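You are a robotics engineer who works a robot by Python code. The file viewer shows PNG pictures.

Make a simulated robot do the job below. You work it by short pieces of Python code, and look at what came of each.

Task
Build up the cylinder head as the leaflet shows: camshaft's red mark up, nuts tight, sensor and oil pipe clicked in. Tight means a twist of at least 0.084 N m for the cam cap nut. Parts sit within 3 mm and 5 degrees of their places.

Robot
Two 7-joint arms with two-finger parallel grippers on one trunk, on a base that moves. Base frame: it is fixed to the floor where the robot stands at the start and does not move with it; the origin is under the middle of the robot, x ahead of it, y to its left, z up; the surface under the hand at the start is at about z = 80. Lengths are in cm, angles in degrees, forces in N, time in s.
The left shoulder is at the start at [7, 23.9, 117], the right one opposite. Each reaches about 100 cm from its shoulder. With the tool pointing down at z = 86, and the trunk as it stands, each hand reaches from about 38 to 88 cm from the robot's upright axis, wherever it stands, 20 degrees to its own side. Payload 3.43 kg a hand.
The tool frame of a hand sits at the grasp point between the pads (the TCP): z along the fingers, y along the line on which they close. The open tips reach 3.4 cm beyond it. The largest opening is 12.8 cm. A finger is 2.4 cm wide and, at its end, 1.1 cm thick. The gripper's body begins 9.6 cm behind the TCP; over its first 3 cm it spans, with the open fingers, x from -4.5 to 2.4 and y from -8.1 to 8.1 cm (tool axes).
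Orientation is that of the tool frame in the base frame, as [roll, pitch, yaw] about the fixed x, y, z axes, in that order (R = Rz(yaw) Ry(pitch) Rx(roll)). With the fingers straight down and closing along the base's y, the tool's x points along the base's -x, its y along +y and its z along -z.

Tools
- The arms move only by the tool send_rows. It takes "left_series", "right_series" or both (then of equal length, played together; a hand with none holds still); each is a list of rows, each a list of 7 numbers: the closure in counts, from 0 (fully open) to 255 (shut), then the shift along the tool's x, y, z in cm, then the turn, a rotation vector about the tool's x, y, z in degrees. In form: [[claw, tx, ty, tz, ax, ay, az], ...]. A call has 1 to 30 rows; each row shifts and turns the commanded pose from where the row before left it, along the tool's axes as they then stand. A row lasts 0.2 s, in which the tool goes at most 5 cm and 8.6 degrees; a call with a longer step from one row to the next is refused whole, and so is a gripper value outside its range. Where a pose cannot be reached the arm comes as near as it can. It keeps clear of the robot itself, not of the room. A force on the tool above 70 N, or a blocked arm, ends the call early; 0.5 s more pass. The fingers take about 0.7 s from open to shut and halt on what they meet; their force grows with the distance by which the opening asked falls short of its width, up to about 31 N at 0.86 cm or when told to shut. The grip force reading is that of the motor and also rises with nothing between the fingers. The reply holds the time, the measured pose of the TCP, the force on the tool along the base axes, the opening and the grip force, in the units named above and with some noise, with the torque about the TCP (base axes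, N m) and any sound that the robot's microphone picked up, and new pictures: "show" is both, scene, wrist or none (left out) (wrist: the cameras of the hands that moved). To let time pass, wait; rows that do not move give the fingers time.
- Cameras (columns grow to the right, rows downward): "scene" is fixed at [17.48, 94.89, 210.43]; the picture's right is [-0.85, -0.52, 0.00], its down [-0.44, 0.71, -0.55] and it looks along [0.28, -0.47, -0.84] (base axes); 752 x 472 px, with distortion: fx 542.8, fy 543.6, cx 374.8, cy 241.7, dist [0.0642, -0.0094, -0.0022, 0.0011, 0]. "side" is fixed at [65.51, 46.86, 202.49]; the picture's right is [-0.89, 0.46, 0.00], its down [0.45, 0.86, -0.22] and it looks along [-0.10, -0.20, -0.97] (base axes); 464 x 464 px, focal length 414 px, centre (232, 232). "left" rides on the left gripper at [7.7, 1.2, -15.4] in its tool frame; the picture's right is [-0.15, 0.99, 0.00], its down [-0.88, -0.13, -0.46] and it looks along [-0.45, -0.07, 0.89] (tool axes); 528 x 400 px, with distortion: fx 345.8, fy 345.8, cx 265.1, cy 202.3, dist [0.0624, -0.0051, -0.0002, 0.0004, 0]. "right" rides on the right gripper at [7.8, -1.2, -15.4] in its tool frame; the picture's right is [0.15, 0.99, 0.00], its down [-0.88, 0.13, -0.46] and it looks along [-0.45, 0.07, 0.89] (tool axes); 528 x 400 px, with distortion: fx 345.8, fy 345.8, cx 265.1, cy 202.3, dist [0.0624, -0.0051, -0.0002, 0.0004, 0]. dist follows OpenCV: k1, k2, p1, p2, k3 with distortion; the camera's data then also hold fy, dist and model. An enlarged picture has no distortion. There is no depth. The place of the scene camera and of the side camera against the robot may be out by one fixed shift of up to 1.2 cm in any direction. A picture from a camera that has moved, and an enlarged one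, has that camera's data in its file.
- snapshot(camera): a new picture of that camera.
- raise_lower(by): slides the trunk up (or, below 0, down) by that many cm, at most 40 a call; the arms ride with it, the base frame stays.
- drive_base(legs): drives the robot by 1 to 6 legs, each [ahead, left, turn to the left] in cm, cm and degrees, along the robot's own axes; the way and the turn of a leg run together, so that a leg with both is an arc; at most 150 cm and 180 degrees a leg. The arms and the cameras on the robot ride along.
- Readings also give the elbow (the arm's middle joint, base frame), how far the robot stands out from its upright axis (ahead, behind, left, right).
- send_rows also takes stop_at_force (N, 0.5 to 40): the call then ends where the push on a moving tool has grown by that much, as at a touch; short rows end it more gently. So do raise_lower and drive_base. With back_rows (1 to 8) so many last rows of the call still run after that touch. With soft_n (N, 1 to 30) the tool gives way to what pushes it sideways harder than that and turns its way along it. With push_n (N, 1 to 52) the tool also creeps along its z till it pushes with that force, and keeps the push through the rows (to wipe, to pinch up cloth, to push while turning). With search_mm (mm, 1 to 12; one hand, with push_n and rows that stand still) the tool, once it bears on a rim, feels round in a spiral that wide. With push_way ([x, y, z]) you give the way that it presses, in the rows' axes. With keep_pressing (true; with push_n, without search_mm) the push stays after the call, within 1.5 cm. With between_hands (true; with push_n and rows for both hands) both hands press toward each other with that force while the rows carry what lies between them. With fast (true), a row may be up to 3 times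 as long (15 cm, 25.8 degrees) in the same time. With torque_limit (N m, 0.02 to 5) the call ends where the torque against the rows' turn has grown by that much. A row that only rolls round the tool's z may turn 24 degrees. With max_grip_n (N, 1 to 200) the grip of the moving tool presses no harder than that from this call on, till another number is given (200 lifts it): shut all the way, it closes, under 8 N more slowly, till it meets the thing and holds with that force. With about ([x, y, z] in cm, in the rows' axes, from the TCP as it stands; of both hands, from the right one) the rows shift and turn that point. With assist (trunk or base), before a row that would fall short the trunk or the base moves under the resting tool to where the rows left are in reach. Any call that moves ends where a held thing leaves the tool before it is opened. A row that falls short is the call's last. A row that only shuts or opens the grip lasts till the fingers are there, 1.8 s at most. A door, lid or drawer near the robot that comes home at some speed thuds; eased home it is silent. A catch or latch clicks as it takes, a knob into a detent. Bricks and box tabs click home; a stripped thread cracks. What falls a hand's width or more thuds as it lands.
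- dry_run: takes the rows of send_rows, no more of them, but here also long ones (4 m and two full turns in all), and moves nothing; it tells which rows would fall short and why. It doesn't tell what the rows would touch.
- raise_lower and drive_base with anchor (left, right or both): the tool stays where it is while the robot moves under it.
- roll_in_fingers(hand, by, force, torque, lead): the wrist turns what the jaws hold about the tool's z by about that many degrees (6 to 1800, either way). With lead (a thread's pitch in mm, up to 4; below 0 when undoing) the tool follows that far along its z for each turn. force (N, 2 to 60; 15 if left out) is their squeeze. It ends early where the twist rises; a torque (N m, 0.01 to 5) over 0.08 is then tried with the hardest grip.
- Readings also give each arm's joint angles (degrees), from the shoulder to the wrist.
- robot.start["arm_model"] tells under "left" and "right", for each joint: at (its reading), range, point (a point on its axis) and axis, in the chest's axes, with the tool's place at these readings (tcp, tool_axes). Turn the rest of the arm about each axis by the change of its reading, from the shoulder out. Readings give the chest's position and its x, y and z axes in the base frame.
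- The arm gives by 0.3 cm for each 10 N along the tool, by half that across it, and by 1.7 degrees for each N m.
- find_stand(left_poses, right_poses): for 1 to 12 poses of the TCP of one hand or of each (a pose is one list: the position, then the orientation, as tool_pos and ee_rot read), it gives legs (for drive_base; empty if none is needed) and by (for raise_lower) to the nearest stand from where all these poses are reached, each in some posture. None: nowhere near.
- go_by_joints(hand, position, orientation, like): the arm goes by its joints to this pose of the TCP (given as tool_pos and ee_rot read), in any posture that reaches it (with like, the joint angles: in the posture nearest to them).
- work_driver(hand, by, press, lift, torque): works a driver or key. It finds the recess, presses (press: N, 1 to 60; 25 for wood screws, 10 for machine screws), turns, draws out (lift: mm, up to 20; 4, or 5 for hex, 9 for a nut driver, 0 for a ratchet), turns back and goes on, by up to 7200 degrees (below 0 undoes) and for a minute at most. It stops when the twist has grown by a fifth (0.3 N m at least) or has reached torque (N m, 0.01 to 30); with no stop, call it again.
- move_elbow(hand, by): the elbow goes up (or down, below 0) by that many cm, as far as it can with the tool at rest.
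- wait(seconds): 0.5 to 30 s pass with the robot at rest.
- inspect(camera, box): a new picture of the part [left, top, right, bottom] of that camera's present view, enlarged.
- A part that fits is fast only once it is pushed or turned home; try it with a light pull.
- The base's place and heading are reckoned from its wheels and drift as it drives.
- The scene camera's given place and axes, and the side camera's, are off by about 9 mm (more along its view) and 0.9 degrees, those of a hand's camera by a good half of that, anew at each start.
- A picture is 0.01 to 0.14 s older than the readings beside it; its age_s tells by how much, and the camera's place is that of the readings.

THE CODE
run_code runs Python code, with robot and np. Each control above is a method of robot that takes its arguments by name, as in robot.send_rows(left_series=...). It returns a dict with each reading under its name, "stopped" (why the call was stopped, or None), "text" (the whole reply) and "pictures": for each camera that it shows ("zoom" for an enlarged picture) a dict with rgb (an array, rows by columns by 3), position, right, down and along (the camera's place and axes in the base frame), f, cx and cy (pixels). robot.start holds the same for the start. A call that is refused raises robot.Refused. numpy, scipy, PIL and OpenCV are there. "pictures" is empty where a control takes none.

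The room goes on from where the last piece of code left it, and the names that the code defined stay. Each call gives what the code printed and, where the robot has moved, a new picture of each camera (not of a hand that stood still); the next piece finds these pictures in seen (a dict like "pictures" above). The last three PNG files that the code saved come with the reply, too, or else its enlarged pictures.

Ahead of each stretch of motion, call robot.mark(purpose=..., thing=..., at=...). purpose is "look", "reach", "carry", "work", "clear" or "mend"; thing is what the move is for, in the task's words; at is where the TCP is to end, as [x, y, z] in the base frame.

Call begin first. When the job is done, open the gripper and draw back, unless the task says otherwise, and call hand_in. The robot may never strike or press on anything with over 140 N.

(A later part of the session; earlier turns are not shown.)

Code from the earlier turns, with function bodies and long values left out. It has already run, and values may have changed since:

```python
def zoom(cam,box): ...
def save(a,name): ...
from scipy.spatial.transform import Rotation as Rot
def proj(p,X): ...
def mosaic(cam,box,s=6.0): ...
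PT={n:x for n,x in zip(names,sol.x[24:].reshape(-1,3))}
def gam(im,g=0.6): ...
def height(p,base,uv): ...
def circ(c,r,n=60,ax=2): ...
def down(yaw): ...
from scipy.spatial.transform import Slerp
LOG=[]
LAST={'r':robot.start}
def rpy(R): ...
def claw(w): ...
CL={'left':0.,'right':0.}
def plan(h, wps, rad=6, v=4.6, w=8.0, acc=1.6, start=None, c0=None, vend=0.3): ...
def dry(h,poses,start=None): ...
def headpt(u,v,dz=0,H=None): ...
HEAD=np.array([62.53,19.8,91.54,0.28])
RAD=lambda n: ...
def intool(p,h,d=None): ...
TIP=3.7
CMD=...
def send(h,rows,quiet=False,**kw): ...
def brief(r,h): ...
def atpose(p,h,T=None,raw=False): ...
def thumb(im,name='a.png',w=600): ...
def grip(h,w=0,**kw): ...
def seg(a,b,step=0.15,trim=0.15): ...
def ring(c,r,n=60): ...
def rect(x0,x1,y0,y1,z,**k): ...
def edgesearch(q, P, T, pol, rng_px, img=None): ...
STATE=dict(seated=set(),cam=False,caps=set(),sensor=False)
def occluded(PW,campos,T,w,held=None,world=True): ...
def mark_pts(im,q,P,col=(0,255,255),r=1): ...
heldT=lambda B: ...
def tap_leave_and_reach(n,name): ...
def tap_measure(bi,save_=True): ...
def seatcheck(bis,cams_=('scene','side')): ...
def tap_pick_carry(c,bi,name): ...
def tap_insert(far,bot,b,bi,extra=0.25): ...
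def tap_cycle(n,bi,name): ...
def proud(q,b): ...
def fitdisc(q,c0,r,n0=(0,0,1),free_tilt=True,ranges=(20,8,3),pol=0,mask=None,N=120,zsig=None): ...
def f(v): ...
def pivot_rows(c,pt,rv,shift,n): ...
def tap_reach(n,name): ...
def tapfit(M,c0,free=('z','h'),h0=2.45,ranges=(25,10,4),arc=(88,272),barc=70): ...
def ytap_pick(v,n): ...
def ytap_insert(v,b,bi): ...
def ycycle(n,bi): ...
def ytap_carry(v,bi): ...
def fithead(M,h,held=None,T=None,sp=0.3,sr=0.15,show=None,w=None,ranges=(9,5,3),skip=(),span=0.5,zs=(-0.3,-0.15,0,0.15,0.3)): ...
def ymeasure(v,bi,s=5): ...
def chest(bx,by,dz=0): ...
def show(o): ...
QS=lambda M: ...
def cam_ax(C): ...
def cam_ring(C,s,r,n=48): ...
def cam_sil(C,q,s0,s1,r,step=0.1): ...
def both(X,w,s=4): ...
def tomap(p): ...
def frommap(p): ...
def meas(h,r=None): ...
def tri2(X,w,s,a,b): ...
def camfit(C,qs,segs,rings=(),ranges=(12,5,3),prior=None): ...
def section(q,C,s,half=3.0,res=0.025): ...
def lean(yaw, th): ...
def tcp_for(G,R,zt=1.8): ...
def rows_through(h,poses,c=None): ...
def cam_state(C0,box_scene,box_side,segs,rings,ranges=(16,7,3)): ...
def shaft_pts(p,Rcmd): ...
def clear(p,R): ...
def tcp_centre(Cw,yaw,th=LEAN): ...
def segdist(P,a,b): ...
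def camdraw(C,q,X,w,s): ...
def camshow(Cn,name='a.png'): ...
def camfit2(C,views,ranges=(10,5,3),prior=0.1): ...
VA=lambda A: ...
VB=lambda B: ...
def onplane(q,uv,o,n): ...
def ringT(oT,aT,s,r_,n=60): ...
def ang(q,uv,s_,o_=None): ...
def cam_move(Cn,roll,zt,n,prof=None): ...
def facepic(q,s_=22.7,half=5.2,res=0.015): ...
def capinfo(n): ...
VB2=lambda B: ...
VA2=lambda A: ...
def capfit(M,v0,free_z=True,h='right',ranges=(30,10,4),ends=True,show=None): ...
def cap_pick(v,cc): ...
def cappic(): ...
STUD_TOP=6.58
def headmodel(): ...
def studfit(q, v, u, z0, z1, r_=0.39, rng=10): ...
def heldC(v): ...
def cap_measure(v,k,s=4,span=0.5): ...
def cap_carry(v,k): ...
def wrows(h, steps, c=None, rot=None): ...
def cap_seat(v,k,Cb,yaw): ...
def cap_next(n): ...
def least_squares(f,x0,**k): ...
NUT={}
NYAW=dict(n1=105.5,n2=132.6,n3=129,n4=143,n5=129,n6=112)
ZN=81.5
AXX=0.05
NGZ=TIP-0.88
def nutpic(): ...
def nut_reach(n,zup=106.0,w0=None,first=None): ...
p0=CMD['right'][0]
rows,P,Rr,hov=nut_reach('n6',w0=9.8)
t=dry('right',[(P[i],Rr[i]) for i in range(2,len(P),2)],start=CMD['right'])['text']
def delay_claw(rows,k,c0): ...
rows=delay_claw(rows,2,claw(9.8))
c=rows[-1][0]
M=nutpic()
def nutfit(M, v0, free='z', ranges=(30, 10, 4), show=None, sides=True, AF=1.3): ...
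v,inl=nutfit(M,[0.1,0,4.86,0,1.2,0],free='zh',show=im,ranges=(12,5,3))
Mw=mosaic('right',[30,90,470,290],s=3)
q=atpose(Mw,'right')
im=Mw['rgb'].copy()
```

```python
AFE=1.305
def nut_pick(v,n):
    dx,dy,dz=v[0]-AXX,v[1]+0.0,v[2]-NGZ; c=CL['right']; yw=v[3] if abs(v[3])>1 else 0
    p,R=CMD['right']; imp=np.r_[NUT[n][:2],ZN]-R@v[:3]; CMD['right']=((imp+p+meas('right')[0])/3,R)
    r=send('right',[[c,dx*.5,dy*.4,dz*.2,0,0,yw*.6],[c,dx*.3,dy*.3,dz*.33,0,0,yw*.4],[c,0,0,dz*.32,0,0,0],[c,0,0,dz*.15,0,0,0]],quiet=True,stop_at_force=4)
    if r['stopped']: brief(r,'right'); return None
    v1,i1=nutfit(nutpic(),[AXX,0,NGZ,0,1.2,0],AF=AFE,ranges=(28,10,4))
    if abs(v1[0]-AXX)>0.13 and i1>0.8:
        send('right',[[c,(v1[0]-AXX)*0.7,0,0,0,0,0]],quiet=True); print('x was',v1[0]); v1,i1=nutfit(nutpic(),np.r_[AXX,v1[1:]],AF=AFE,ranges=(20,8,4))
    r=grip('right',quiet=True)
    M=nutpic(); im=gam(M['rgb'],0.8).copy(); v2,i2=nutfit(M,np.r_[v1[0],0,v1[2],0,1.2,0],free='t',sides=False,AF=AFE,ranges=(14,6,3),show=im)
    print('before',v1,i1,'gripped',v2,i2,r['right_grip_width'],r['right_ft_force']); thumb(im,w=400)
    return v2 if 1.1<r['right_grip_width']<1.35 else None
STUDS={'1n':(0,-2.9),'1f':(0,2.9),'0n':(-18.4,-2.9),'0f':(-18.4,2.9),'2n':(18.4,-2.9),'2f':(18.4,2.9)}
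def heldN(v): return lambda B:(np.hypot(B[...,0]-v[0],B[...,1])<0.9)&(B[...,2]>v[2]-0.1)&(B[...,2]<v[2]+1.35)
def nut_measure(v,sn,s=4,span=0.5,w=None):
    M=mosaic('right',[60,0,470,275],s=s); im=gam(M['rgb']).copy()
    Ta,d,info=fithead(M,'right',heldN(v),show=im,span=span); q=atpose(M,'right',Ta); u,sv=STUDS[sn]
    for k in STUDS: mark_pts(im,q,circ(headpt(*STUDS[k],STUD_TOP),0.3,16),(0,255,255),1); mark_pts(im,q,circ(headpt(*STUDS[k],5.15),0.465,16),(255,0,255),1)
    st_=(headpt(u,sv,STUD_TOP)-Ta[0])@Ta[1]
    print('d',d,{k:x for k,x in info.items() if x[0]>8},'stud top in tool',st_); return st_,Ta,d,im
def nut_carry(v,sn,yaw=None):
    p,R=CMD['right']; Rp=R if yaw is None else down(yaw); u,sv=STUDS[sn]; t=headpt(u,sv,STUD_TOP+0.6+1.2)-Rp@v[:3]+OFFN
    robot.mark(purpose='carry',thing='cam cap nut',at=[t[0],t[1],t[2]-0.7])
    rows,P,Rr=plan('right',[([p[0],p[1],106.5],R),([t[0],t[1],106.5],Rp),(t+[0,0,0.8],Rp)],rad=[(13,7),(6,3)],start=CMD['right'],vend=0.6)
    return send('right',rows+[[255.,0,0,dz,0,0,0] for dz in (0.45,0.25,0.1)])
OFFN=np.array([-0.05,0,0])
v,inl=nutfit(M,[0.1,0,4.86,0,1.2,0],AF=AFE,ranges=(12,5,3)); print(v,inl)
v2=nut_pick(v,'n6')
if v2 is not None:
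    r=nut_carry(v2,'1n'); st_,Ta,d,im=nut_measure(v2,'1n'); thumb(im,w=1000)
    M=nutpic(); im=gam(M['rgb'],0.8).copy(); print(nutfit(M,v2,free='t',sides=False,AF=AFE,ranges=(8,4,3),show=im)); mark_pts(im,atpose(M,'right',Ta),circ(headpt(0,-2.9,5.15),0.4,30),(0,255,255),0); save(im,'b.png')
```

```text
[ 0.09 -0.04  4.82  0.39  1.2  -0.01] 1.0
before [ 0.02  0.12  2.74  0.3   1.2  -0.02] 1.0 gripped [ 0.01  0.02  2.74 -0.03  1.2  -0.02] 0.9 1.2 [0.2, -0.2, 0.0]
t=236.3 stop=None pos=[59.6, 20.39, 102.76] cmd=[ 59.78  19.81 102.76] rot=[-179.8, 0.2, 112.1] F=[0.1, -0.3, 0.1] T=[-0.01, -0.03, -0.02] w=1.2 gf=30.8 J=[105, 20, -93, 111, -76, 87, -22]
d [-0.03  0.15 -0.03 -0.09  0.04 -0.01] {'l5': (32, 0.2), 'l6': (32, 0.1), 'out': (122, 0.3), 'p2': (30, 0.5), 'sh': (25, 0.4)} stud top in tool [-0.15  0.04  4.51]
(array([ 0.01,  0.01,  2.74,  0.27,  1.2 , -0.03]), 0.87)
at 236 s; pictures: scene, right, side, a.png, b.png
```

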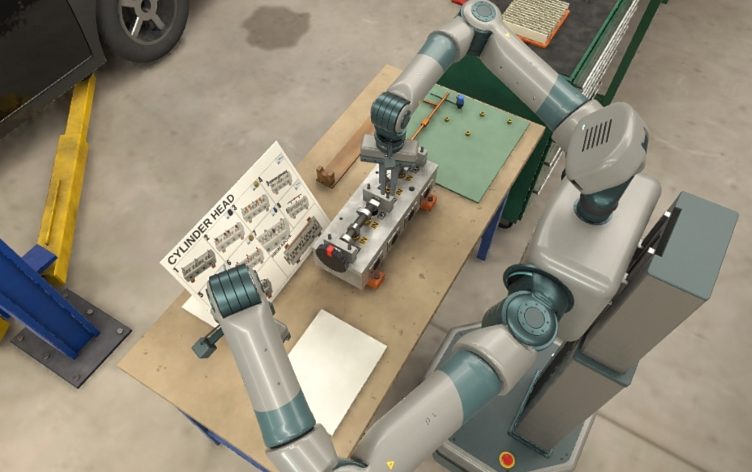

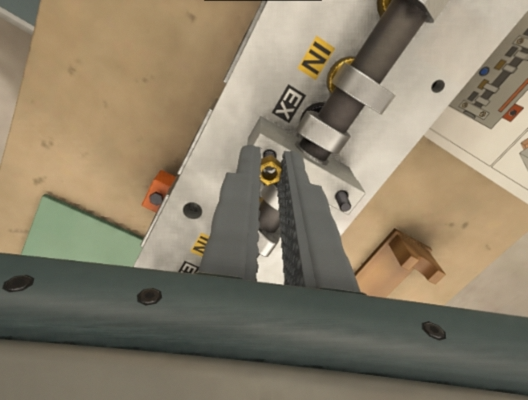

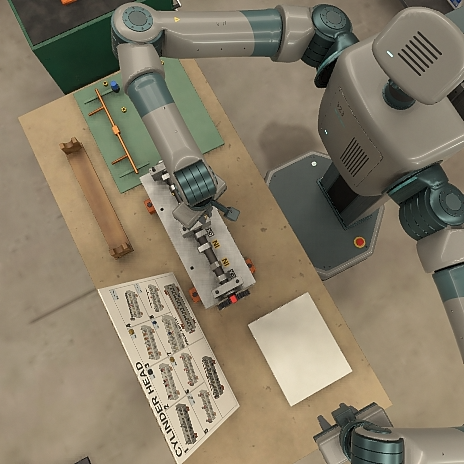

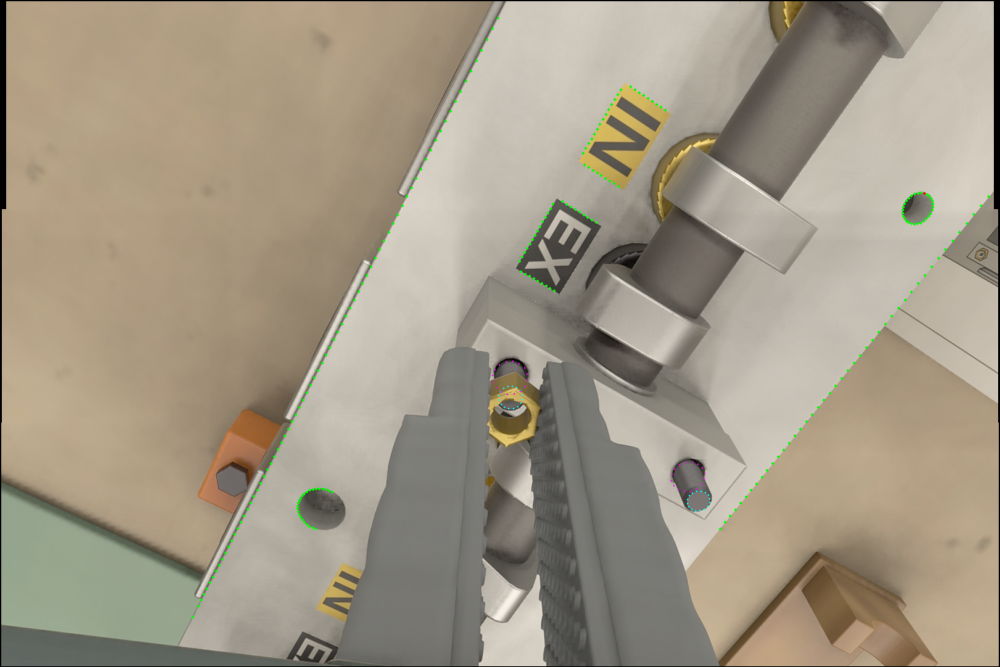

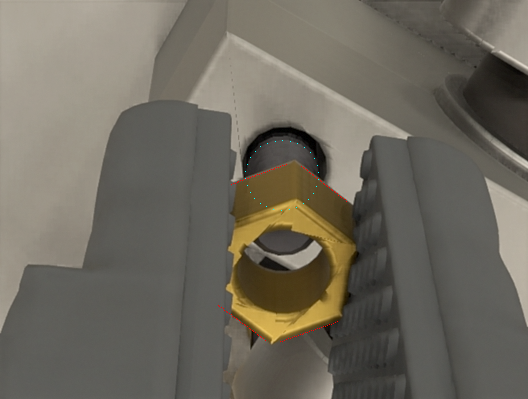

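```python
def nut_align(v,sn,st_):
    cx,cy=v[0]+v[5]*0.5,0.01; zb=v[2]+1.2
    for it in range(3):
        dx,dy,gap=st_[0]-cx,st_[1]-cy,st_[2]-zb
        if np.hypot(dx,dy)<0.06 or (it>0 and np.hypot(dx,dy)<0.09): return st_,True
        if np.hypot(dx,dy)>0.6: return st_,False
        dz=max(0,min(0.2,gap-0.25)); g=0.8 if it==0 else 0.6
        send('right',[[255.,dx*g*.6,dy*g*.6,dz/2,0,0,0],[255.,dx*g*.4,dy*g*.4,dz/2,0,0,0]],quiet=True)
        st_,Ta,d,im=nut_measure(v,sn,s=3)
    return st_,np.hypot(st_[0]-cx,st_[1]-cy)<0.11
st_,ok=nut_align(v2,'1n',st_)
if ok:
    gap=st_[2]-v2[2]-1.2
    r=send('right',[[255.,(st_[0]-v2[0])*0.4,(st_[1]-0.01)*0.4,gap*0.6,0,0,0],[255.,0,0,gap*0.4,0,0,0]]+[[255.,0,0,0.13,0,0,0]]*9,stop_at_force=3)
    st_,Ta,d,im=nut_measure(v2,'1n',s=3); print('stud into nut',v2[2]+1.2-st_[2])
    M=nutpic(); im=gam(M['rgb'],0.8).copy(); print(nutfit(M,v2,free='t',sides=False,AF=AFE,ranges=(8,4,3),show=im)); save(im,'b.png')
```

```text
d [ 0.02  0.21 -0.   -0.06  0.03 -0.01] {'l5': (32, 0.2), 'l6': (32, 0.1), 'out': (121, 0.3), 'p2': (30, 0.3), 'sh': (28, 0.4)} stud top in tool [-0.07 -0.06  4.34]
d [ 0.05  0.16  0.04 -0.06  0.02 -0.01] {'l5': (32, 0.1), 'l6': (32, 0.1), 'out': (121, 0.3), 'p2': (30, 0.4), 'sh': (28, 0.3)} stud top in tool [ 0.03 -0.03  4.23]
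t=239.9 stop=stopped in row 5 (right hand): the force on the tool changed by as much as was asked; the commanded pose now lies on the row's line, as far along as the tool got pos=[59.98, 20.1, 102.01] cmd=[ 59.8   19.75 102.02] rot=[-179.8, 0.2, 112.1] F=[0.5, -0.4, -0.9] T=[0.02, -0.02, 0.02] w=1.2 gf=30.8 J=[105, 20, -93, 111, -77, 87, -22]
   >> stopped in row 5 (right hand): the force on the tool changed by as much as was asked; the commanded pose now lies on the row's line, as far along as the tool got
d [ 0.03 -0.07  0.02 -0.08  0.03 -0.01] {'l5': (32, 0.2), 'l6': (32, 0.1), 'out': (116, 0.3), 'p2': (30, 0.4), 'sh': (26, 0.4)} stud top in tool [0.12 0.06 3.82]
stud into nut 0.12254297550557514
(array([ 0.01,  0.01,  2.74,  0.6 ,  1.2 , -0.03]), 0.88)
at 240 s; pictures: scene, right, side, b.png
```

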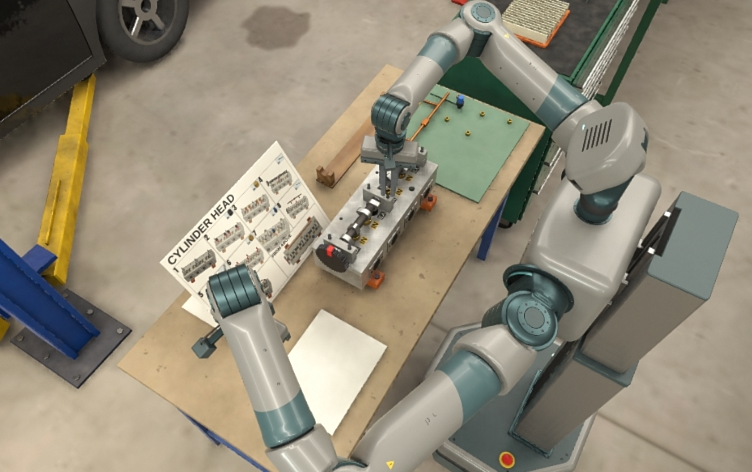

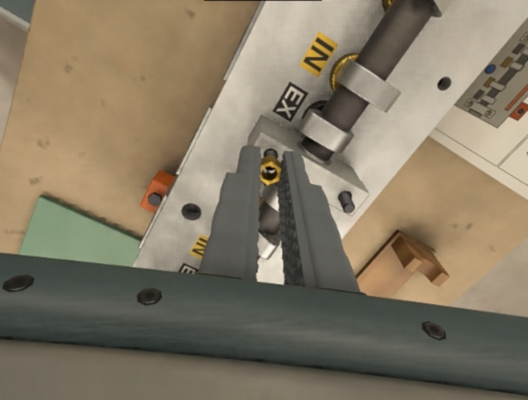

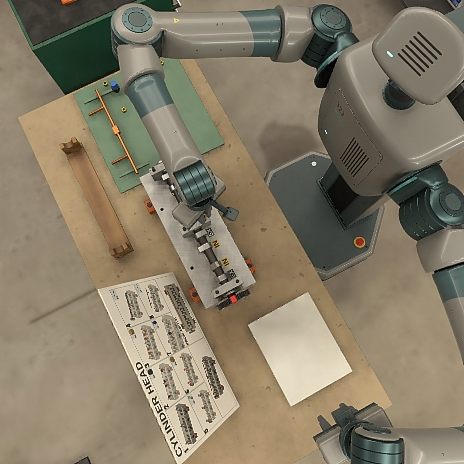

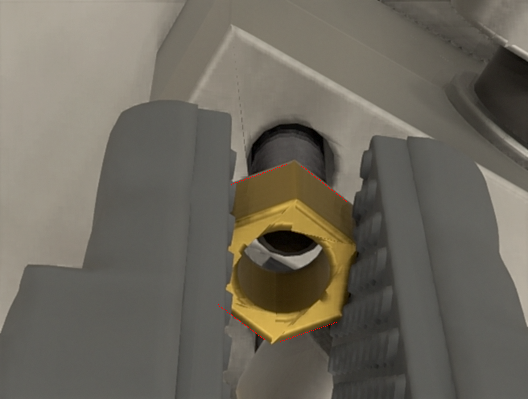

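```python
r=send('right',[[255.,0.07,0.03,0,0,0,0]]+[[255.,0,0,0.1,0,0,0]]*8,stop_at_force=5)
st_,Ta,d,im=nut_measure(v2,'1n',s=3); print('stud into nut',v2[2]+1.2-st_[2])
M=nutpic(); im=gam(M['rgb'],0.8).copy(); print(nutfit(M,v2,free='t',sides=False,AF=AFE,ranges=(8,4,3),show=im)); save(im,'b.png')
```

```text
t=242.1 stop=None pos=[59.83, 20.15, 101.39] cmd=[ 59.8   19.83 101.22] rot=[-179.9, 0.2, 112.1] F=[1.4, 0.8, 0.3] T=[0.03, -0.02, 0.01] w=1.2 gf=31.3 J=[104, 20, -94, 111, -78, 86, -22]
d [-0.01 -0.05  0.14 -0.03  0.   -0.02] {'l5': (32, 0.3), 'l6': (32, 0.1), 'out': (111, 0.2), 'p2': (30, 0.4), 'sh': (27, 0.3)} stud top in tool [0.02 0.06 3.14]
stud into nut 0.8021392349359435
(array([0.01, 0.01, 2.74, 1.24, 1.2 , 0.01]), 0.68)
at 242 s; pictures: scene, right, side, b.png
```

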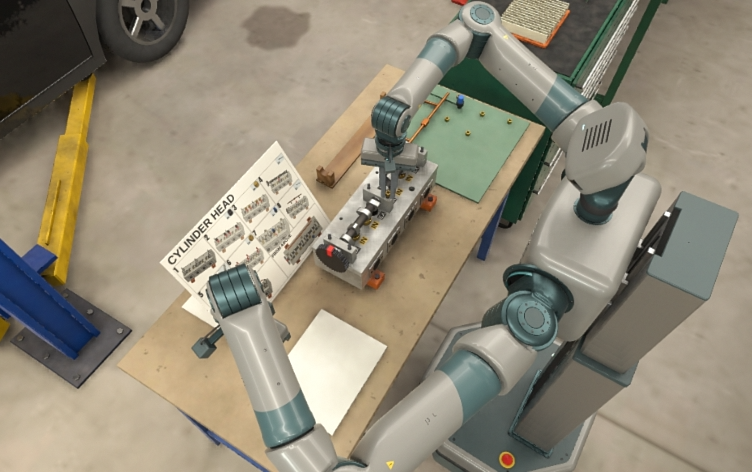

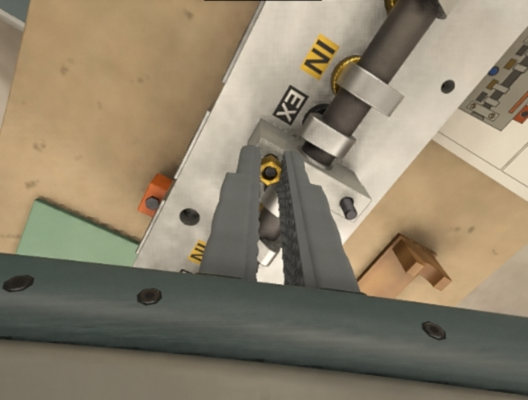

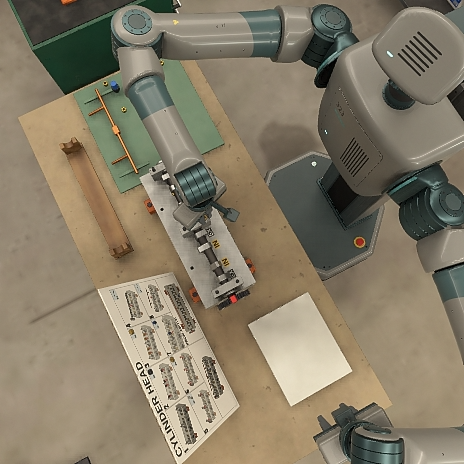

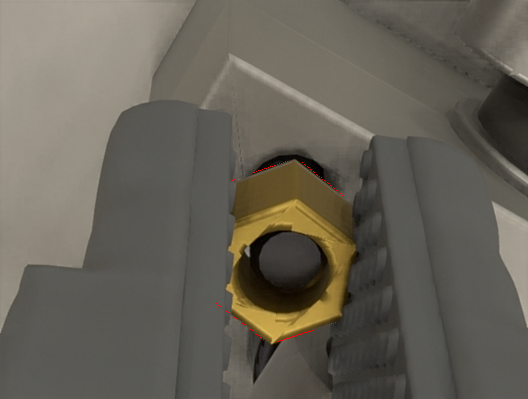

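```python
r=send('right',[[255.,0,0.02,0.1,0,0,0]]+[[255.,0,0,0.1,0,0,0]]*8,stop_at_force=3)
st_,Ta,d,im=nut_measure(v2,'1n',s=3); print('stud into nut',v2[2]+1.2-st_[2])
M=nutpic(); im=gam(M['rgb'],0.8).copy(); print(nutfit(M,v2,free='t',sides=False,AF=AFE,ranges=(8,4,3),show=im)); save(im,'b.png')
```

```text
t=243.7 stop=stopped in row 5 (right hand): the force on the tool changed by as much as was asked; the commanded pose now lies on the row's line, as far along as the tool got pos=[59.91, 20.17, 101.1] cmd=[ 59.83  19.83 101.09] rot=[-179.9, 0.2, 112.1] F=[2.6, -0.1, -0.2] T=[0.0, -0.04, 0.0] w=1.2 gf=31.1 J=[104, 20, -94, 111, -78, 86, -22]
   >> stopped in row 5 (right hand): the force on the tool changed by as much as was asked; the commanded pose now lies on the row's line, as far along as the tool got
d [ 0.03 -0.05 -0.01 -0.04  0.01 -0.01] {'l5': (32, 0.3), 'l6': (32, 0.1), 'out': (110, 0.3), 'p2': (30, 0.4), 'sh': (28, 0.4)} stud top in tool [ 0.05 -0.01  2.87]
stud into nut 1.0729185750001689
(array([ 0.02,  0.  ,  2.74,  1.26,  1.2 , -0.01]), 0.51)
at 244 s; pictures: scene, side, b.png
```

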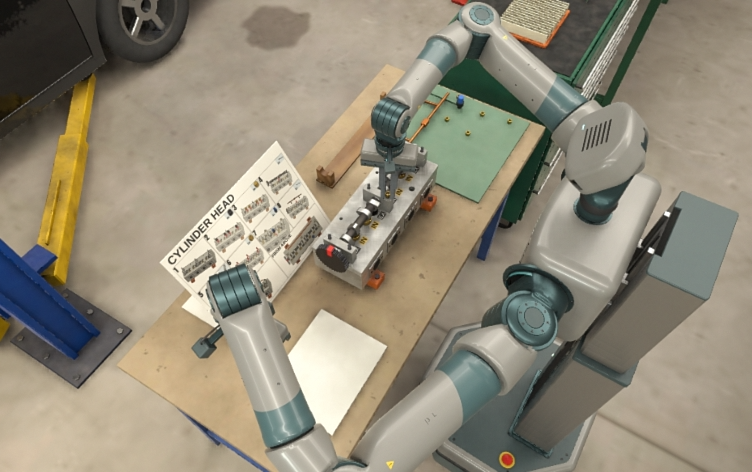

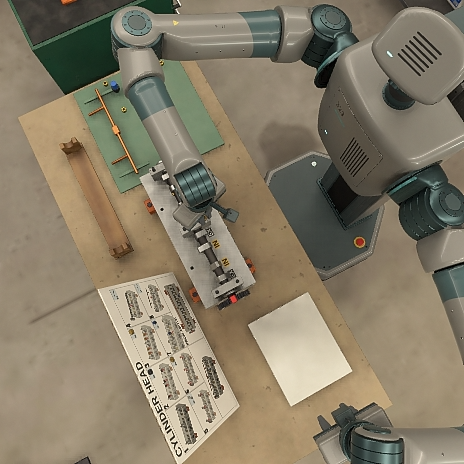

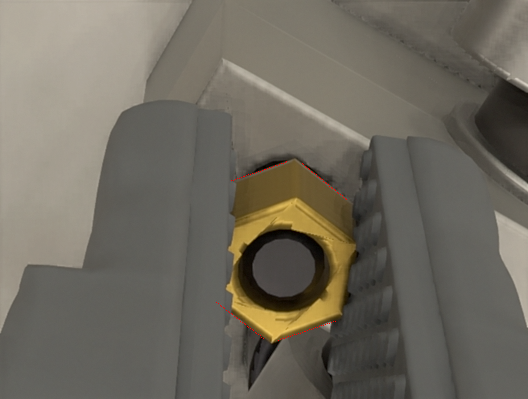

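```python
robot.mark(purpose='work',thing='cam cap nut',at=[59.83,19.83,100.7])
r=robot.roll_in_fingers(hand='right',by=1300,lead=1.25,torque=0.13,force=15); LOG.append(r); LAST['r']=r
print(r['text']); CMD['right']=meas('right'); CL['right']=claw(r['right_grip_width'])
st_,Ta,d,im=nut_measure(v2,'1n',s=3)
M=nutpic(); save(gam(M['rgb'],0.8),'b.png')
```

```text
t: 303.2
left_tool_pos: [55.25, 73.67, 112.14]
left_ee_rot: [-179.9, 0.2, 90.2]
left_ft_force: [-0.2, -0.9, 0.4]
left_mean force: [-0.02, 0.04, -0.12]
left_wrist_torque: [-0.03, -0.01, 0.03]
left_grip_width: 4.16
left_finger_force: 0.1
left_joint angles: [106.8, 77.9, -78.4, 107.3, 102.7, -115.4, -56.9]
left_elbow: [27.91, 87.17, 120.83]
right_tool_pos: [59.83, 20.14, 100.61]
right_ee_rot: [-180.0, 0.6, -97.9]
right_ft_force: [0.6, 0.3, 0.1]
right_mean force: [0.0, 0.24, -0.27]
right_wrist_torque: [-0.03, -0.01, 0.01]
right_grip_width: 2.14
right_finger_force: 0.0
right_joint angles: [131.4, 9.3, -129.5, 111.5, -54.6, 51.9, 172.6]
right_elbow: [49.37, -6.53, 143.58]
trunk travel left (down, up): [-64.7, 29.3]
robot x, y, heading: [9.15, 22.33, -0.1]
stands out: [57.4, 29.9, 72.7, 35.9]
chest position: [9.57, 22.27, 116.57]
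chest axes: [[1.0, -0.0042, -0.0034], [0.0042, 1.0, -0.0019], [0.0034, 0.0019, 1.0]]
fingers rolled: 1110.0
strokes: 7
d [ 0.08  0.06  0.05  0.03  0.01 -0.01] {'l3': (26, 0.1), 'l4': (26, 0.1), 'l6': (26, 0.2), 'l7': (13, 0.3), 'out': (99, 0.6), 'p2': (16, 0.2)} stud top in tool [0.03 0.   2.45]
at 303 s; pictures: scene, right, side, b.png
```

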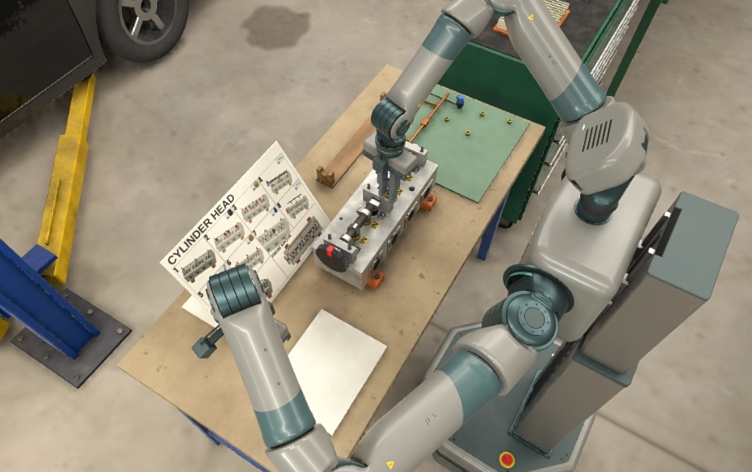

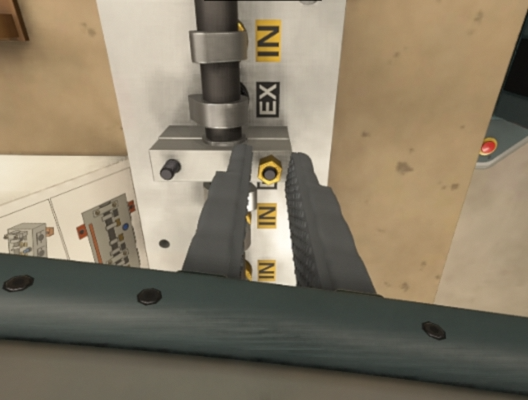

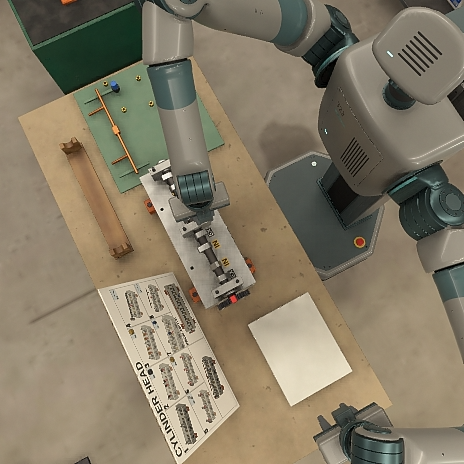

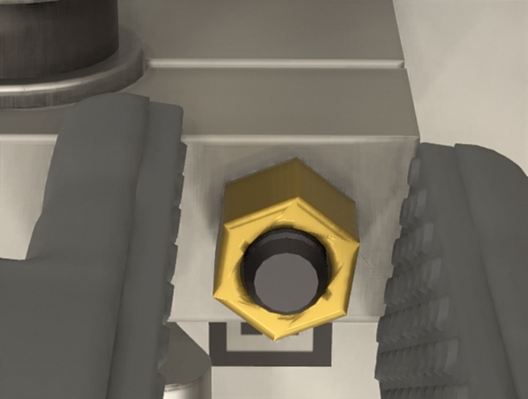

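```python
print({k:r[k] for k in r if k in('stopped','fingers rolled','strokes')},[k for k in r if not k.startswith(('left','right'))])
def nut_height(sn,Ta,yaw0=0):
    M=nutpic(); s_=(headpt(*STUDS[sn],STUD_TOP)-Ta[0])@Ta[1]; best=None
    for y0 in (0,20,-20):
        v,i=nutfit(M,[s_[0],s_[1],s_[2]+0.2,yaw0+y0,1.2,0],free='',AF=AFE,ranges=(16,6,3))
        if best is None or i>best[1]: best=(v,i)
    v,i=best; X=Ta[0]+Ta[1]@v[:3]; q=atpose(M,'right',Ta); z=height(q,headpt(*STUDS[sn]),proj(q,X)[0])
    return round(z[0]-HEAD[2],2),round(v[3],1),i
print(nut_height('1n',Ta))
r=robot.roll_in_fingers(hand='right',by=400,lead=1.25,torque=0.13,force=15); LOG.append(r); LAST['r']=r
CMD['right']=meas('right'); CL['right']=claw(r['right_grip_width']); brief(r,'right')
st_,Ta,d,im=nut_measure(v2,'1n',s=3); print(nut_height('1n',Ta))
M=nutpic(); save(gam(M['rgb'],0.8),'b.png')
```

```text
{'stopped': None, 'fingers rolled': 1110.0, 'strokes': 7} ['stopped', 'text', 't', 'trunk travel left (down, up)', 'robot x, y, heading', 'stands out', 'chest position', 'chest axes', 'fingers rolled', 'strokes', 'pictures']
(np.float64(6.3), np.float64(0.2), 1.0)
t=335.0 stop=the twist at the wrist rose to the torque asked for pos=[59.84, 20.18, 100.71] cmd=[ 59.73  19.82 100.74] rot=[-179.5, 0.1, -21.5] F=[0.3, -0.1, -0.9] T=[-0.01, 0.01, -0.03] w=2.14 gf=0.1 J=[115, 18, -108, 112, -71, 72, 108]
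   >> fingers rolled: 303.0 | strokes: 4 | stopped: the twist at the wrist rose to the torque asked for
d [ 0.01 -0.06 -0.03 -0.02  0.01 -0.  ] {'out': (81, 0.5), 'p2': (30, 0.5), 'sh': (45, 0.2)} stud top in tool [ 0.07 -0.06  2.49]
(np.float64(6.2), np.float64(0.0), 0.94)
at 335 s; pictures: scene, right, side, b.png
```

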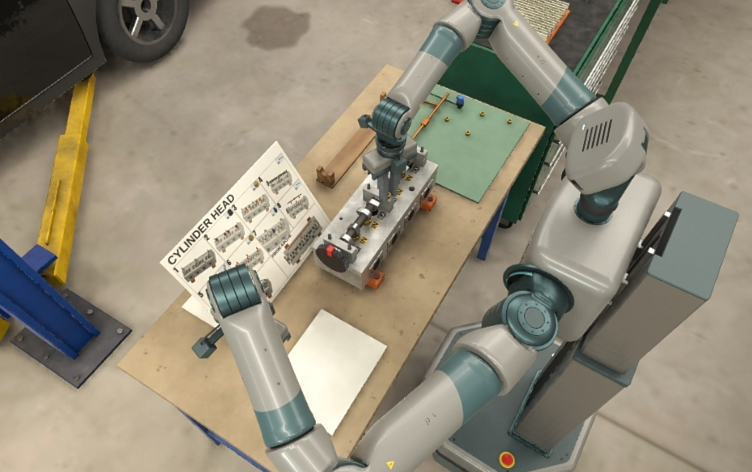

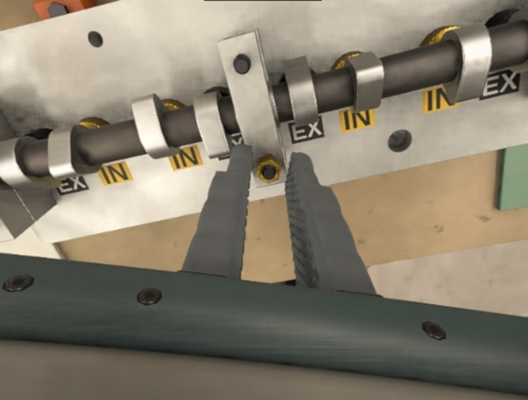

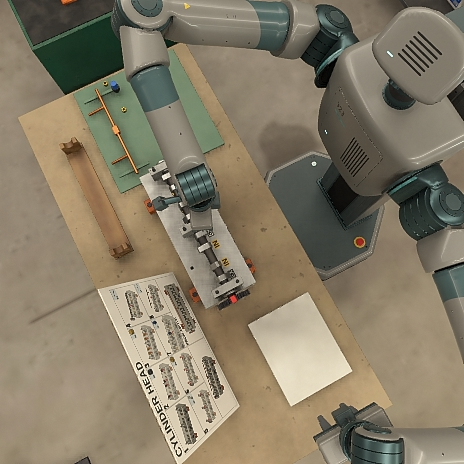

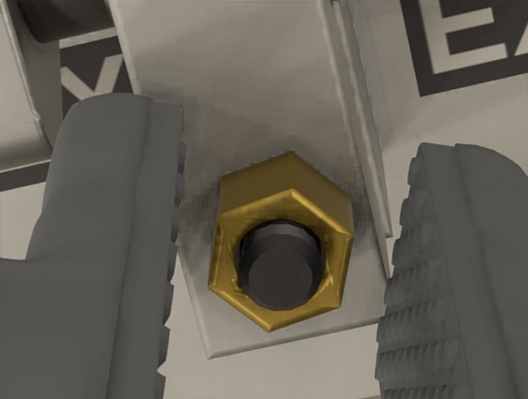

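```python
TIGHT={'1n':(1413,6.2)}; STATE['nuts']={'1n'}
def unwrapyaw(h='right'):
    return rpy(CMD[h][1])[2]
def nut_goto(n,yaw,zup=106.0):
    p0,R0=CMD['right']; y0=rpy(R0)[2]
    if y0<-150: y0+=360
    if LAST['r']['right_joint angles'][6]>60 and y0>150: y0-=360
    Rc=down(yaw); c=NUT[n]; hov=np.r_[c[:2]-Rc[:2,0]*AXX,ZN+NGZ+2.0]+OFFP
    Y=lambda f:down(y0+(yaw-y0)*f); e=np.r_[hov[0],hov[1]+(2 if hov[1]<-20 else 0),104.0]; a=np.array([p0[0],p0[1],zup])
    W=[(a,Y(0.04)),((a+e)/2,Y(0.45)),(e,Y(0.87)),(hov+[0,0,8],Rc),(hov+[0,0,0.8],Rc)]
    rows,P,Rr=plan('right',W,rad=[(2.5,4),(1,1),(9,6),(3,3)],start=CMD['right'],vend=0.6)
    for r_ in rows: r_[0]=CL['right']
    t=dry('right',[(P[i],Rr[i]) for i in range(2,len(P),2)]+[(hov-[0,0,2],Rc)],start=CMD['right'])['text']
    if not t.startswith('every'): print(t); return None
    robot.mark(purpose='reach',thing='cam cap nut',at=(hov-[0,0,2]).tolist())
    c=rows[-1][0]; r=send('right',rows+[[c,0,0,dz,0,0,0] for dz in (0.45,0.25,0.1)])
    M=nutpic(); im=gam(M['rgb'],0.8).copy(); zz=meas('right')[0][2]-ZN
    v,inl=nutfit(M,[AXX,0,zz,0,1.2,0],AF=AFE,free='',ranges=(40,16,6)); v,inl=nutfit(M,v,AF=AFE,ranges=(6,3),show=im); print('hover',v,inl,'z by arm',round(zz,2)); thumb(im,w=400)
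    return v if inl>0.8 and abs(v[1])<0.38 and abs(v[2]-zz)<0.35 else None
def nut_set(v,sn,st_):
    st_,ok=nut_align(v,sn,st_)
    if not ok: print('not aligned'); return False
    for it in range(3):
        into=v[2]+1.2-st_[2]; dx,dy=st_[0]-v[0],st_[1]-0.01; g=0.3 if it==0 else 0.65
        if it>0 and np.hypot(dx,dy)>0.25: return False
        D=1.35-into; n=int(np.ceil(D/0.17))
        r=send('right',[[255.,dx*g,dy*g,0 if it else 0.05,0,0,0]]+[[255.,0,0,D/n,0,0,0]]*n,stop_at_force=3.5,quiet=True)
        st_,Ta,d,im=nut_measure(v,sn,s=3); into=v[2]+1.2-st_[2]; print('into',round(into,2),r['right_ft_force'],bool(r['stopped']))
        CMD['right']=(Ta[0],CMD['right'][1])
        if into>0.93: break
    save(gam(nutpic()['rgb'],0.8)[::2,::2],'b.png')
    return into>0.93
def nut_roll(sn,v):
    p=CMD['right'][0]; robot.mark(purpose='work',thing='cam cap nut',at=[p[0],p[1],p[2]-0.45]); tot=0
    for by in (1800,600):
        r=robot.roll_in_fingers(hand='right',by=by,lead=1.25,torque=0.13,force=15); LOG.append(r); LAST['r']=r; tot+=r['fingers rolled']
        CMD['right']=meas('right'); CL['right']=claw(r['right_grip_width']); brief(r,'right')
        st_,Ta,d,im=nut_measure(v,sn,s=3); hgt=nut_height(sn,Ta); print('rolled',tot,'nut top',hgt)
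        CMD['right']=((Ta[0]+CMD['right'][0])/2,Ta[1])
        if r['stopped'] or st_[2]+1.48-TIP<0.1: break
    save(gam(nutpic()['rgb'],0.8),'b.png')
    if r['stopped'] and 'torque asked' in r['stopped'] and hgt[0]<6.35: TIGHT[sn]=(tot,hgt[0]); return True
    return False
OFFP=np.zeros(3); OFFN=np.array([0,-0.08,0])
CMD['right']=(CMD['right'][0],Ta[1])
v=nut_goto('n5',69)
if v is not None:
    v2=nut_pick(v,'n5')
    if v2 is not None:
        r=nut_carry(v2,'1f',yaw=100); st_,Ta,d,im=nut_measure(v2,'1f'); thumb(im,w=700)
        ok=nut_set(v2,'1f',st_); print(ok)
```

```text
t=340.1 stop=None pos=[65.84, -27.79, 86.2] cmd=[ 65.69 -28.07  86.32] rot=[179.7, -0.1, 69.0] F=[0.0, -0.8, -0.1] T=[0.0, 0.0, 0.0] w=2.14 gf=0.1 J=[97, 68, -110, 97, -89, 76, -41]
hover [ 0.25 -0.07  4.68  0.93  1.2  -0.01] 1.0 z by arm 4.67
before [-0.06  0.15  2.84  0.9   1.2  -0.02] 1.0 gripped [-0.1   0.02  2.84  0.15  1.2  -0.02] 0.89 1.23 [0.2, -0.1, 0.2]
t=347.0 stop=None pos=[65.82, 20.33, 102.89] cmd=[ 65.6   19.89 102.86] rot=[179.9, 0.0, 100.2] F=[0.9, -1.0, 0.3] T=[0.02, -0.03, 0.0] w=1.23 gf=30.9 J=[108, 18, -99, 100, -74, 84, -21]
d [ 0.11  0.16  0.05 -0.04 -0.02  0.05] {'l2': (22, 0.4), 'l3': (22, 0.3), 'l5': (22, 0.1), 'l6': (15, 0.1), 'out': (116, 0.6), 'p1': (16, 0.6), 'p2': (30, 0.7), 'sh': (45, 0.4)} stud top in tool [-0.16 -0.11  4.69]
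d [ 0.15  0.13  0.1  -0.04 -0.01  0.06] {'l2': (22, 0.5), 'l3': (22, 0.3), 'l5': (22, 0.1), 'l6': (14, 0.1), 'out': (114, 0.4), 'p1': (16, 0.5), 'p2': (30, 0.5), 'sh': (45, 0.3)} stud top in tool [-0.08 -0.04  4.54]
d [ 0.09 -0.06  0.05 -0.07 -0.02  0.05] {'l2': (22, 0.5), 'l3': (22, 0.3), 'l5': (22, 0.2), 'l6': (15, 0.1), 'out': (109, 0.5), 'p1': (20, 0.4), 'p2': (30, 0.4), 'sh': (45, 0.2)} stud top in tool [-0.15  0.08  3.85]
into 0.19 [0.1, 0.2, 0.1] True
d [ 0.1  -0.02 -0.01 -0.01 -0.02  0.06] {'l2': (21, 0.3), 'l3': (22, 0.3), 'l5': (22, 0.1), 'l6': (14, 0.0), 'out': (105, 0.5), 'p1': (16, 0.6), 'p2': (30, 0.5), 'sh': (45, 0.3)} stud top in tool [-0.06 -0.02  2.88]
into 1.16 [-2.4, 1.4, 0.1] True
True
at 352 s; pictures: scene, right, side, a.png, b.png
```

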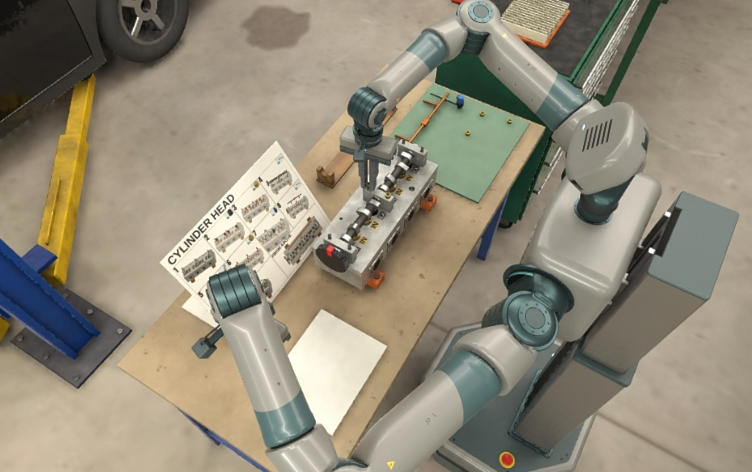

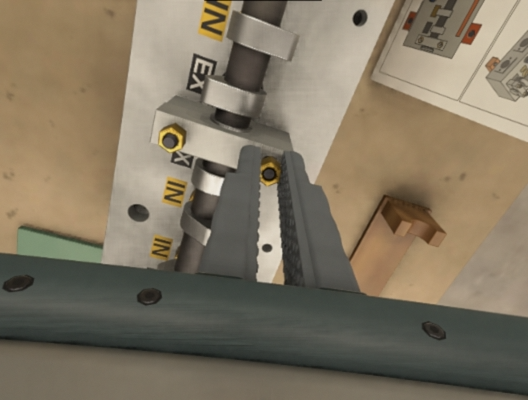

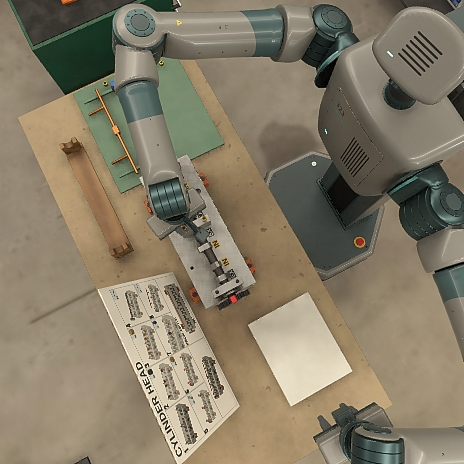

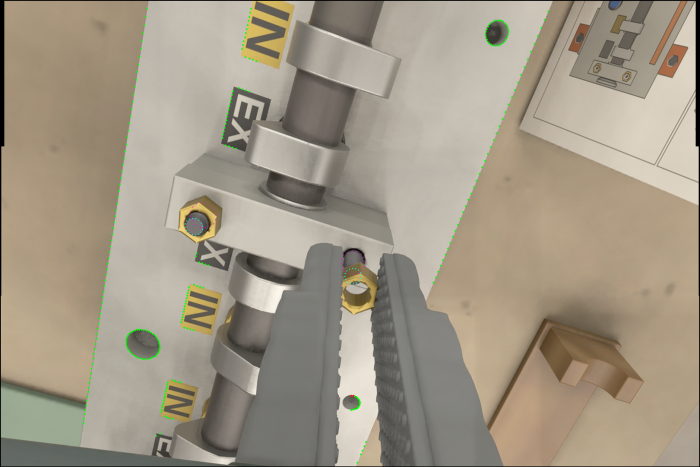

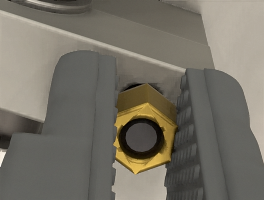

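```python
print(nut_roll('1f',v2),TIGHT)
```

```text
t=410.6 stop=None pos=[65.73, 20.22, 100.84] cmd=[ 65.65  19.88 100.81] rot=[179.9, -0.4, -100.2] F=[-0.4, 0.2, -0.1] T=[-0.02, 0.0, 0.0] w=2.13 gf=0.1 J=[121, 13, -120, 100, -62, 66, 173]
   >> fingers rolled: 1100.0 | strokes: 7
d [ 0.01 -0.01 -0.1   0.02  0.03  0.05] {'l3': (16, 0.3), 'l4': (16, 0.2), 'out': (102, 0.7)} stud top in tool [-0.01  0.02  2.48]
rolled 1100.0 nut top (np.float64(6.32), np.float64(-0.2), 1.0)
t=441.7 stop=the twist at the wrist rose to the torque asked for pos=[65.71, 20.35, 100.6] cmd=[ 65.59  19.92 100.63] rot=[179.4, 0.0, -35.2] F=[0.0, -1.0, 0.7] T=[-0.05, 0.02, 0.0] w=2.13 gf=0.1 J=[113, 16, -109, 100, -70, 76, 112]
   >> fingers rolled: 303.0 | strokes: 4 | stopped: the twist at the wrist rose to the torque asked for
d [ 0.09 -0.02  0.01 -0.03  0.08  0.04] {'out': (115, 0.3), 'p1': (30, 0.7), 'p2': (30, 0.4), 'sh': (32, 0.1)} stud top in tool [-0.02  0.02  2.42]
rolled 1403.0 nut top (np.float64(6.21), np.float64(-0.4), 0.99)
True {'1n': (1413, 6.2), '1f': (1403.0, np.float64(6.21))}
at 442 s; pictures: scene, right, side, b.png
```

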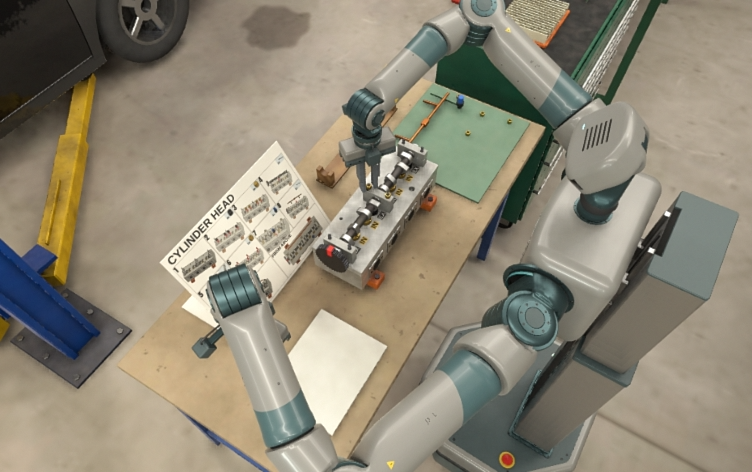

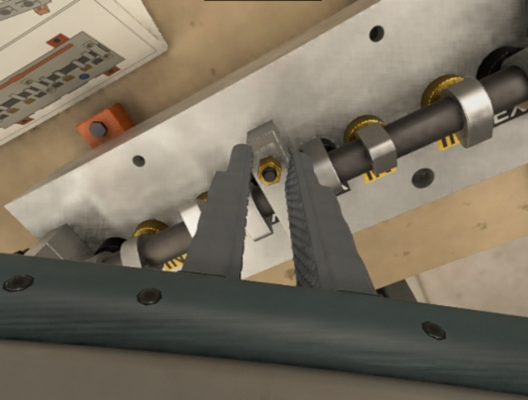

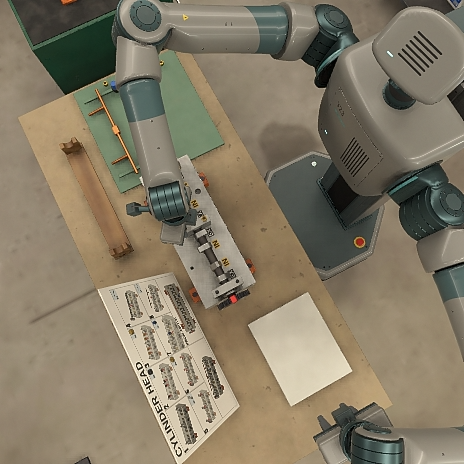

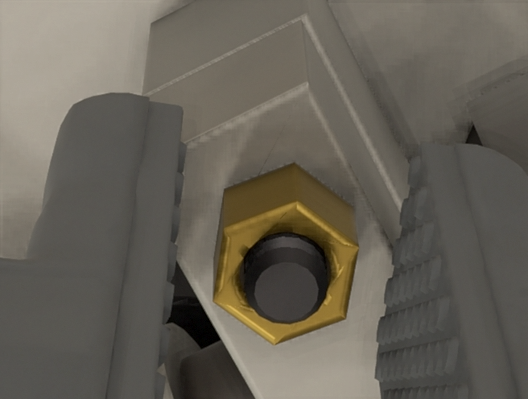

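```python
def nut_set(v,sn,st_):
    st_,ok=nut_align(v,sn,st_)
    if not ok: print('not aligned'); return False
    for it in range(3):
        into=v[2]+1.2-st_[2]; dx,dy=st_[0]-v[0],st_[1]-0.01; g=0.3 if it==0 else 0.65
        if it>0 and np.hypot(dx,dy)>0.25: return False
        D=1.4-into; n=int(np.ceil(D/0.2))
        r=send('right',[[255.,dx*g,dy*g,0 if it else 0.05,0,0,0]]+[[255.,0,0,D/n,0,0,0]]*n,stop_at_force=5.5,quiet=True)
        st_,Ta,d,im=nut_measure(v,sn,s=3); into=v[2]+1.2-st_[2]; print('into',round(into,2),r['right_ft_force'],bool(r['stopped']))
        CMD['right']=(Ta[0],CMD['right'][1])
        if into>0.93: break
    save(gam(nutpic()['rgb'],0.8)[::2,::2],'b.png')
    return into>0.93
def nut_measure(v,sn,s=4,span=0.5,w=None):
    M=mosaic('right',[60,0,470,275],s=s); im=gam(M['rgb']).copy()
    Ta,d,info=fithead(M,'right',heldN(v),show=im,span=span); q=atpose(M,'right',Ta); u,sv=STUDS[sn]
    for k in STUDS: mark_pts(im,q,circ(headpt(*STUDS[k],STUD_TOP),0.3,16),(0,255,255),1); mark_pts(im,q,circ(headpt(*STUDS[k],5.15),0.465,16),(255,0,255),1)
    st_=(headpt(u,sv,STUD_TOP)-Ta[0])@Ta[1]
    print('  d',d,'n',sum(x[0] for x in info.values()),'err',max([x[1] for x in info.values() if x[0]>8]),'stud',st_); return st_,Ta,d,im
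def nut_cycle(n,yaw,sn,yaw2,roll=True):
    global v2
    v=nut_goto(n,yaw)
    if v is None: return False
    v2=nut_pick(v,n)
    if v2 is None: return False
    r=nut_carry(v2,sn,yaw=yaw2); st_,Ta,d,im=nut_measure(v2,sn); thumb(im,w=600)
    if abs(d[:3]).max()>0.45 or abs(d[3:]).max()>0.5: return False
    if not nut_set(v2,sn,st_): return False
    return nut_roll(sn,v2) if roll else True
OFFN=np.array([-0.05,-0.1,0]); AXX=0.08
print(nut_cycle('n4',83,'0n',100),TIGHT)
```

```text
t=447.3 stop=None pos=[57.47, -25.67, 86.06] cmd=[ 57.12 -25.93  86.32] rot=[179.8, -0.4, 83.3] F=[-0.1, -0.3, 0.1] T=[0.02, 0.03, 0.03] w=2.13 gf=0.1 J=[99, 76, -112, 114, -93, 77, -46]
hover [ 0.06 -0.14  4.54  1.21  1.2  -0.01] 0.98 z by arm 4.62
before [ 0.08 -0.09  2.83  0.14  1.2  -0.02] 0.99 gripped [ 0.06  0.01  2.83  0.2   1.2  -0.03] 0.94 1.23 [-0.4, 0.1, -0.2]
t=453.4 stop=None pos=[60.12, 1.87, 102.97] cmd=[ 59.95   1.26 102.86] rot=[179.9, -0.1, 100.1] F=[0.2, 1.4, 0.1] T=[0.04, 0.01, 0.03] w=1.24 gf=31.3 J=[111, 44, -100, 120, -75, 86, -27]
  d [ 0.04  0.24  0.14  0.04 -0.01 -0.08] n 173 err 0.9 stud [-0.09 -0.01  4.77]
  d [ 0.08  0.06  0.23  0.03 -0.02 -0.07] n 172 err 0.6 stud [0.21 0.   4.66]
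  d [ 0.06  0.01  0.18  0.02 -0.02 -0.08] n 171 err 0.6 stud [0.16 0.03 4.41]
  d [ 0.04  0.04  0.21  0.02 -0.01 -0.08] n 171 err 0.6 stud [0.06 0.04 4.31]
  d [ 0.11  0.11  0.02  0.03 -0.02 -0.11] n 166 err 0.6 stud [ 0.06 -0.03  3.  ]
into 1.04 [1.3, 0.2, -0.8] True
t=523.8 stop=None pos=[60.19, 1.76, 100.7] cmd=[ 59.99   1.43 100.73] rot=[-179.8, -0.8, -79.1] F=[-1.1, -0.2, 0.5] T=[-0.01, 0.01, -0.02] w=2.16 gf=0.0 J=[80, 41, -63, 121, -87, 112, 157]
   >> fingers rolled: 1260.0 | strokes: 8
  d [-0.02  0.01 -0.08  0.    0.02 -0.01] n 163 err 0.4 stud [-0.02 -0.02  2.42]
rolled 1260.0 nut top (np.float64(6.3), np.float64(-0.1), 1.0)
t=551.4 stop=the twist at the wrist rose to the torque asked for pos=[60.14, 1.97, 100.7] cmd=[ 60.01   1.54 100.72] rot=[179.7, 0.8, 85.2] F=[-0.4, -0.6, 0.4] T=[-0.01, -0.01, 0.01] w=2.15 gf=0.1 J=[77, 40, -60, 121, -88, 114, -7]
   >> fingers rolled: 191.0 | strokes: 4 | stopped: the twist at the wrist rose to the torque asked for
  d [-0.   -0.04 -0.03  0.    0.01  0.04] n 137 err 0.5 stud [-0.05 -0.01  2.46]
rolled 1451.0 nut top (np.float64(6.17), np.float64(-1.0), 1.0)
True {'1n': (1413, 6.2), '1f': (1403.0, np.float64(6.21)), '0n': (1451.0, np.float64(6.17))}
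at 551 s; pictures: scene, right, side, a.png, b.png
```

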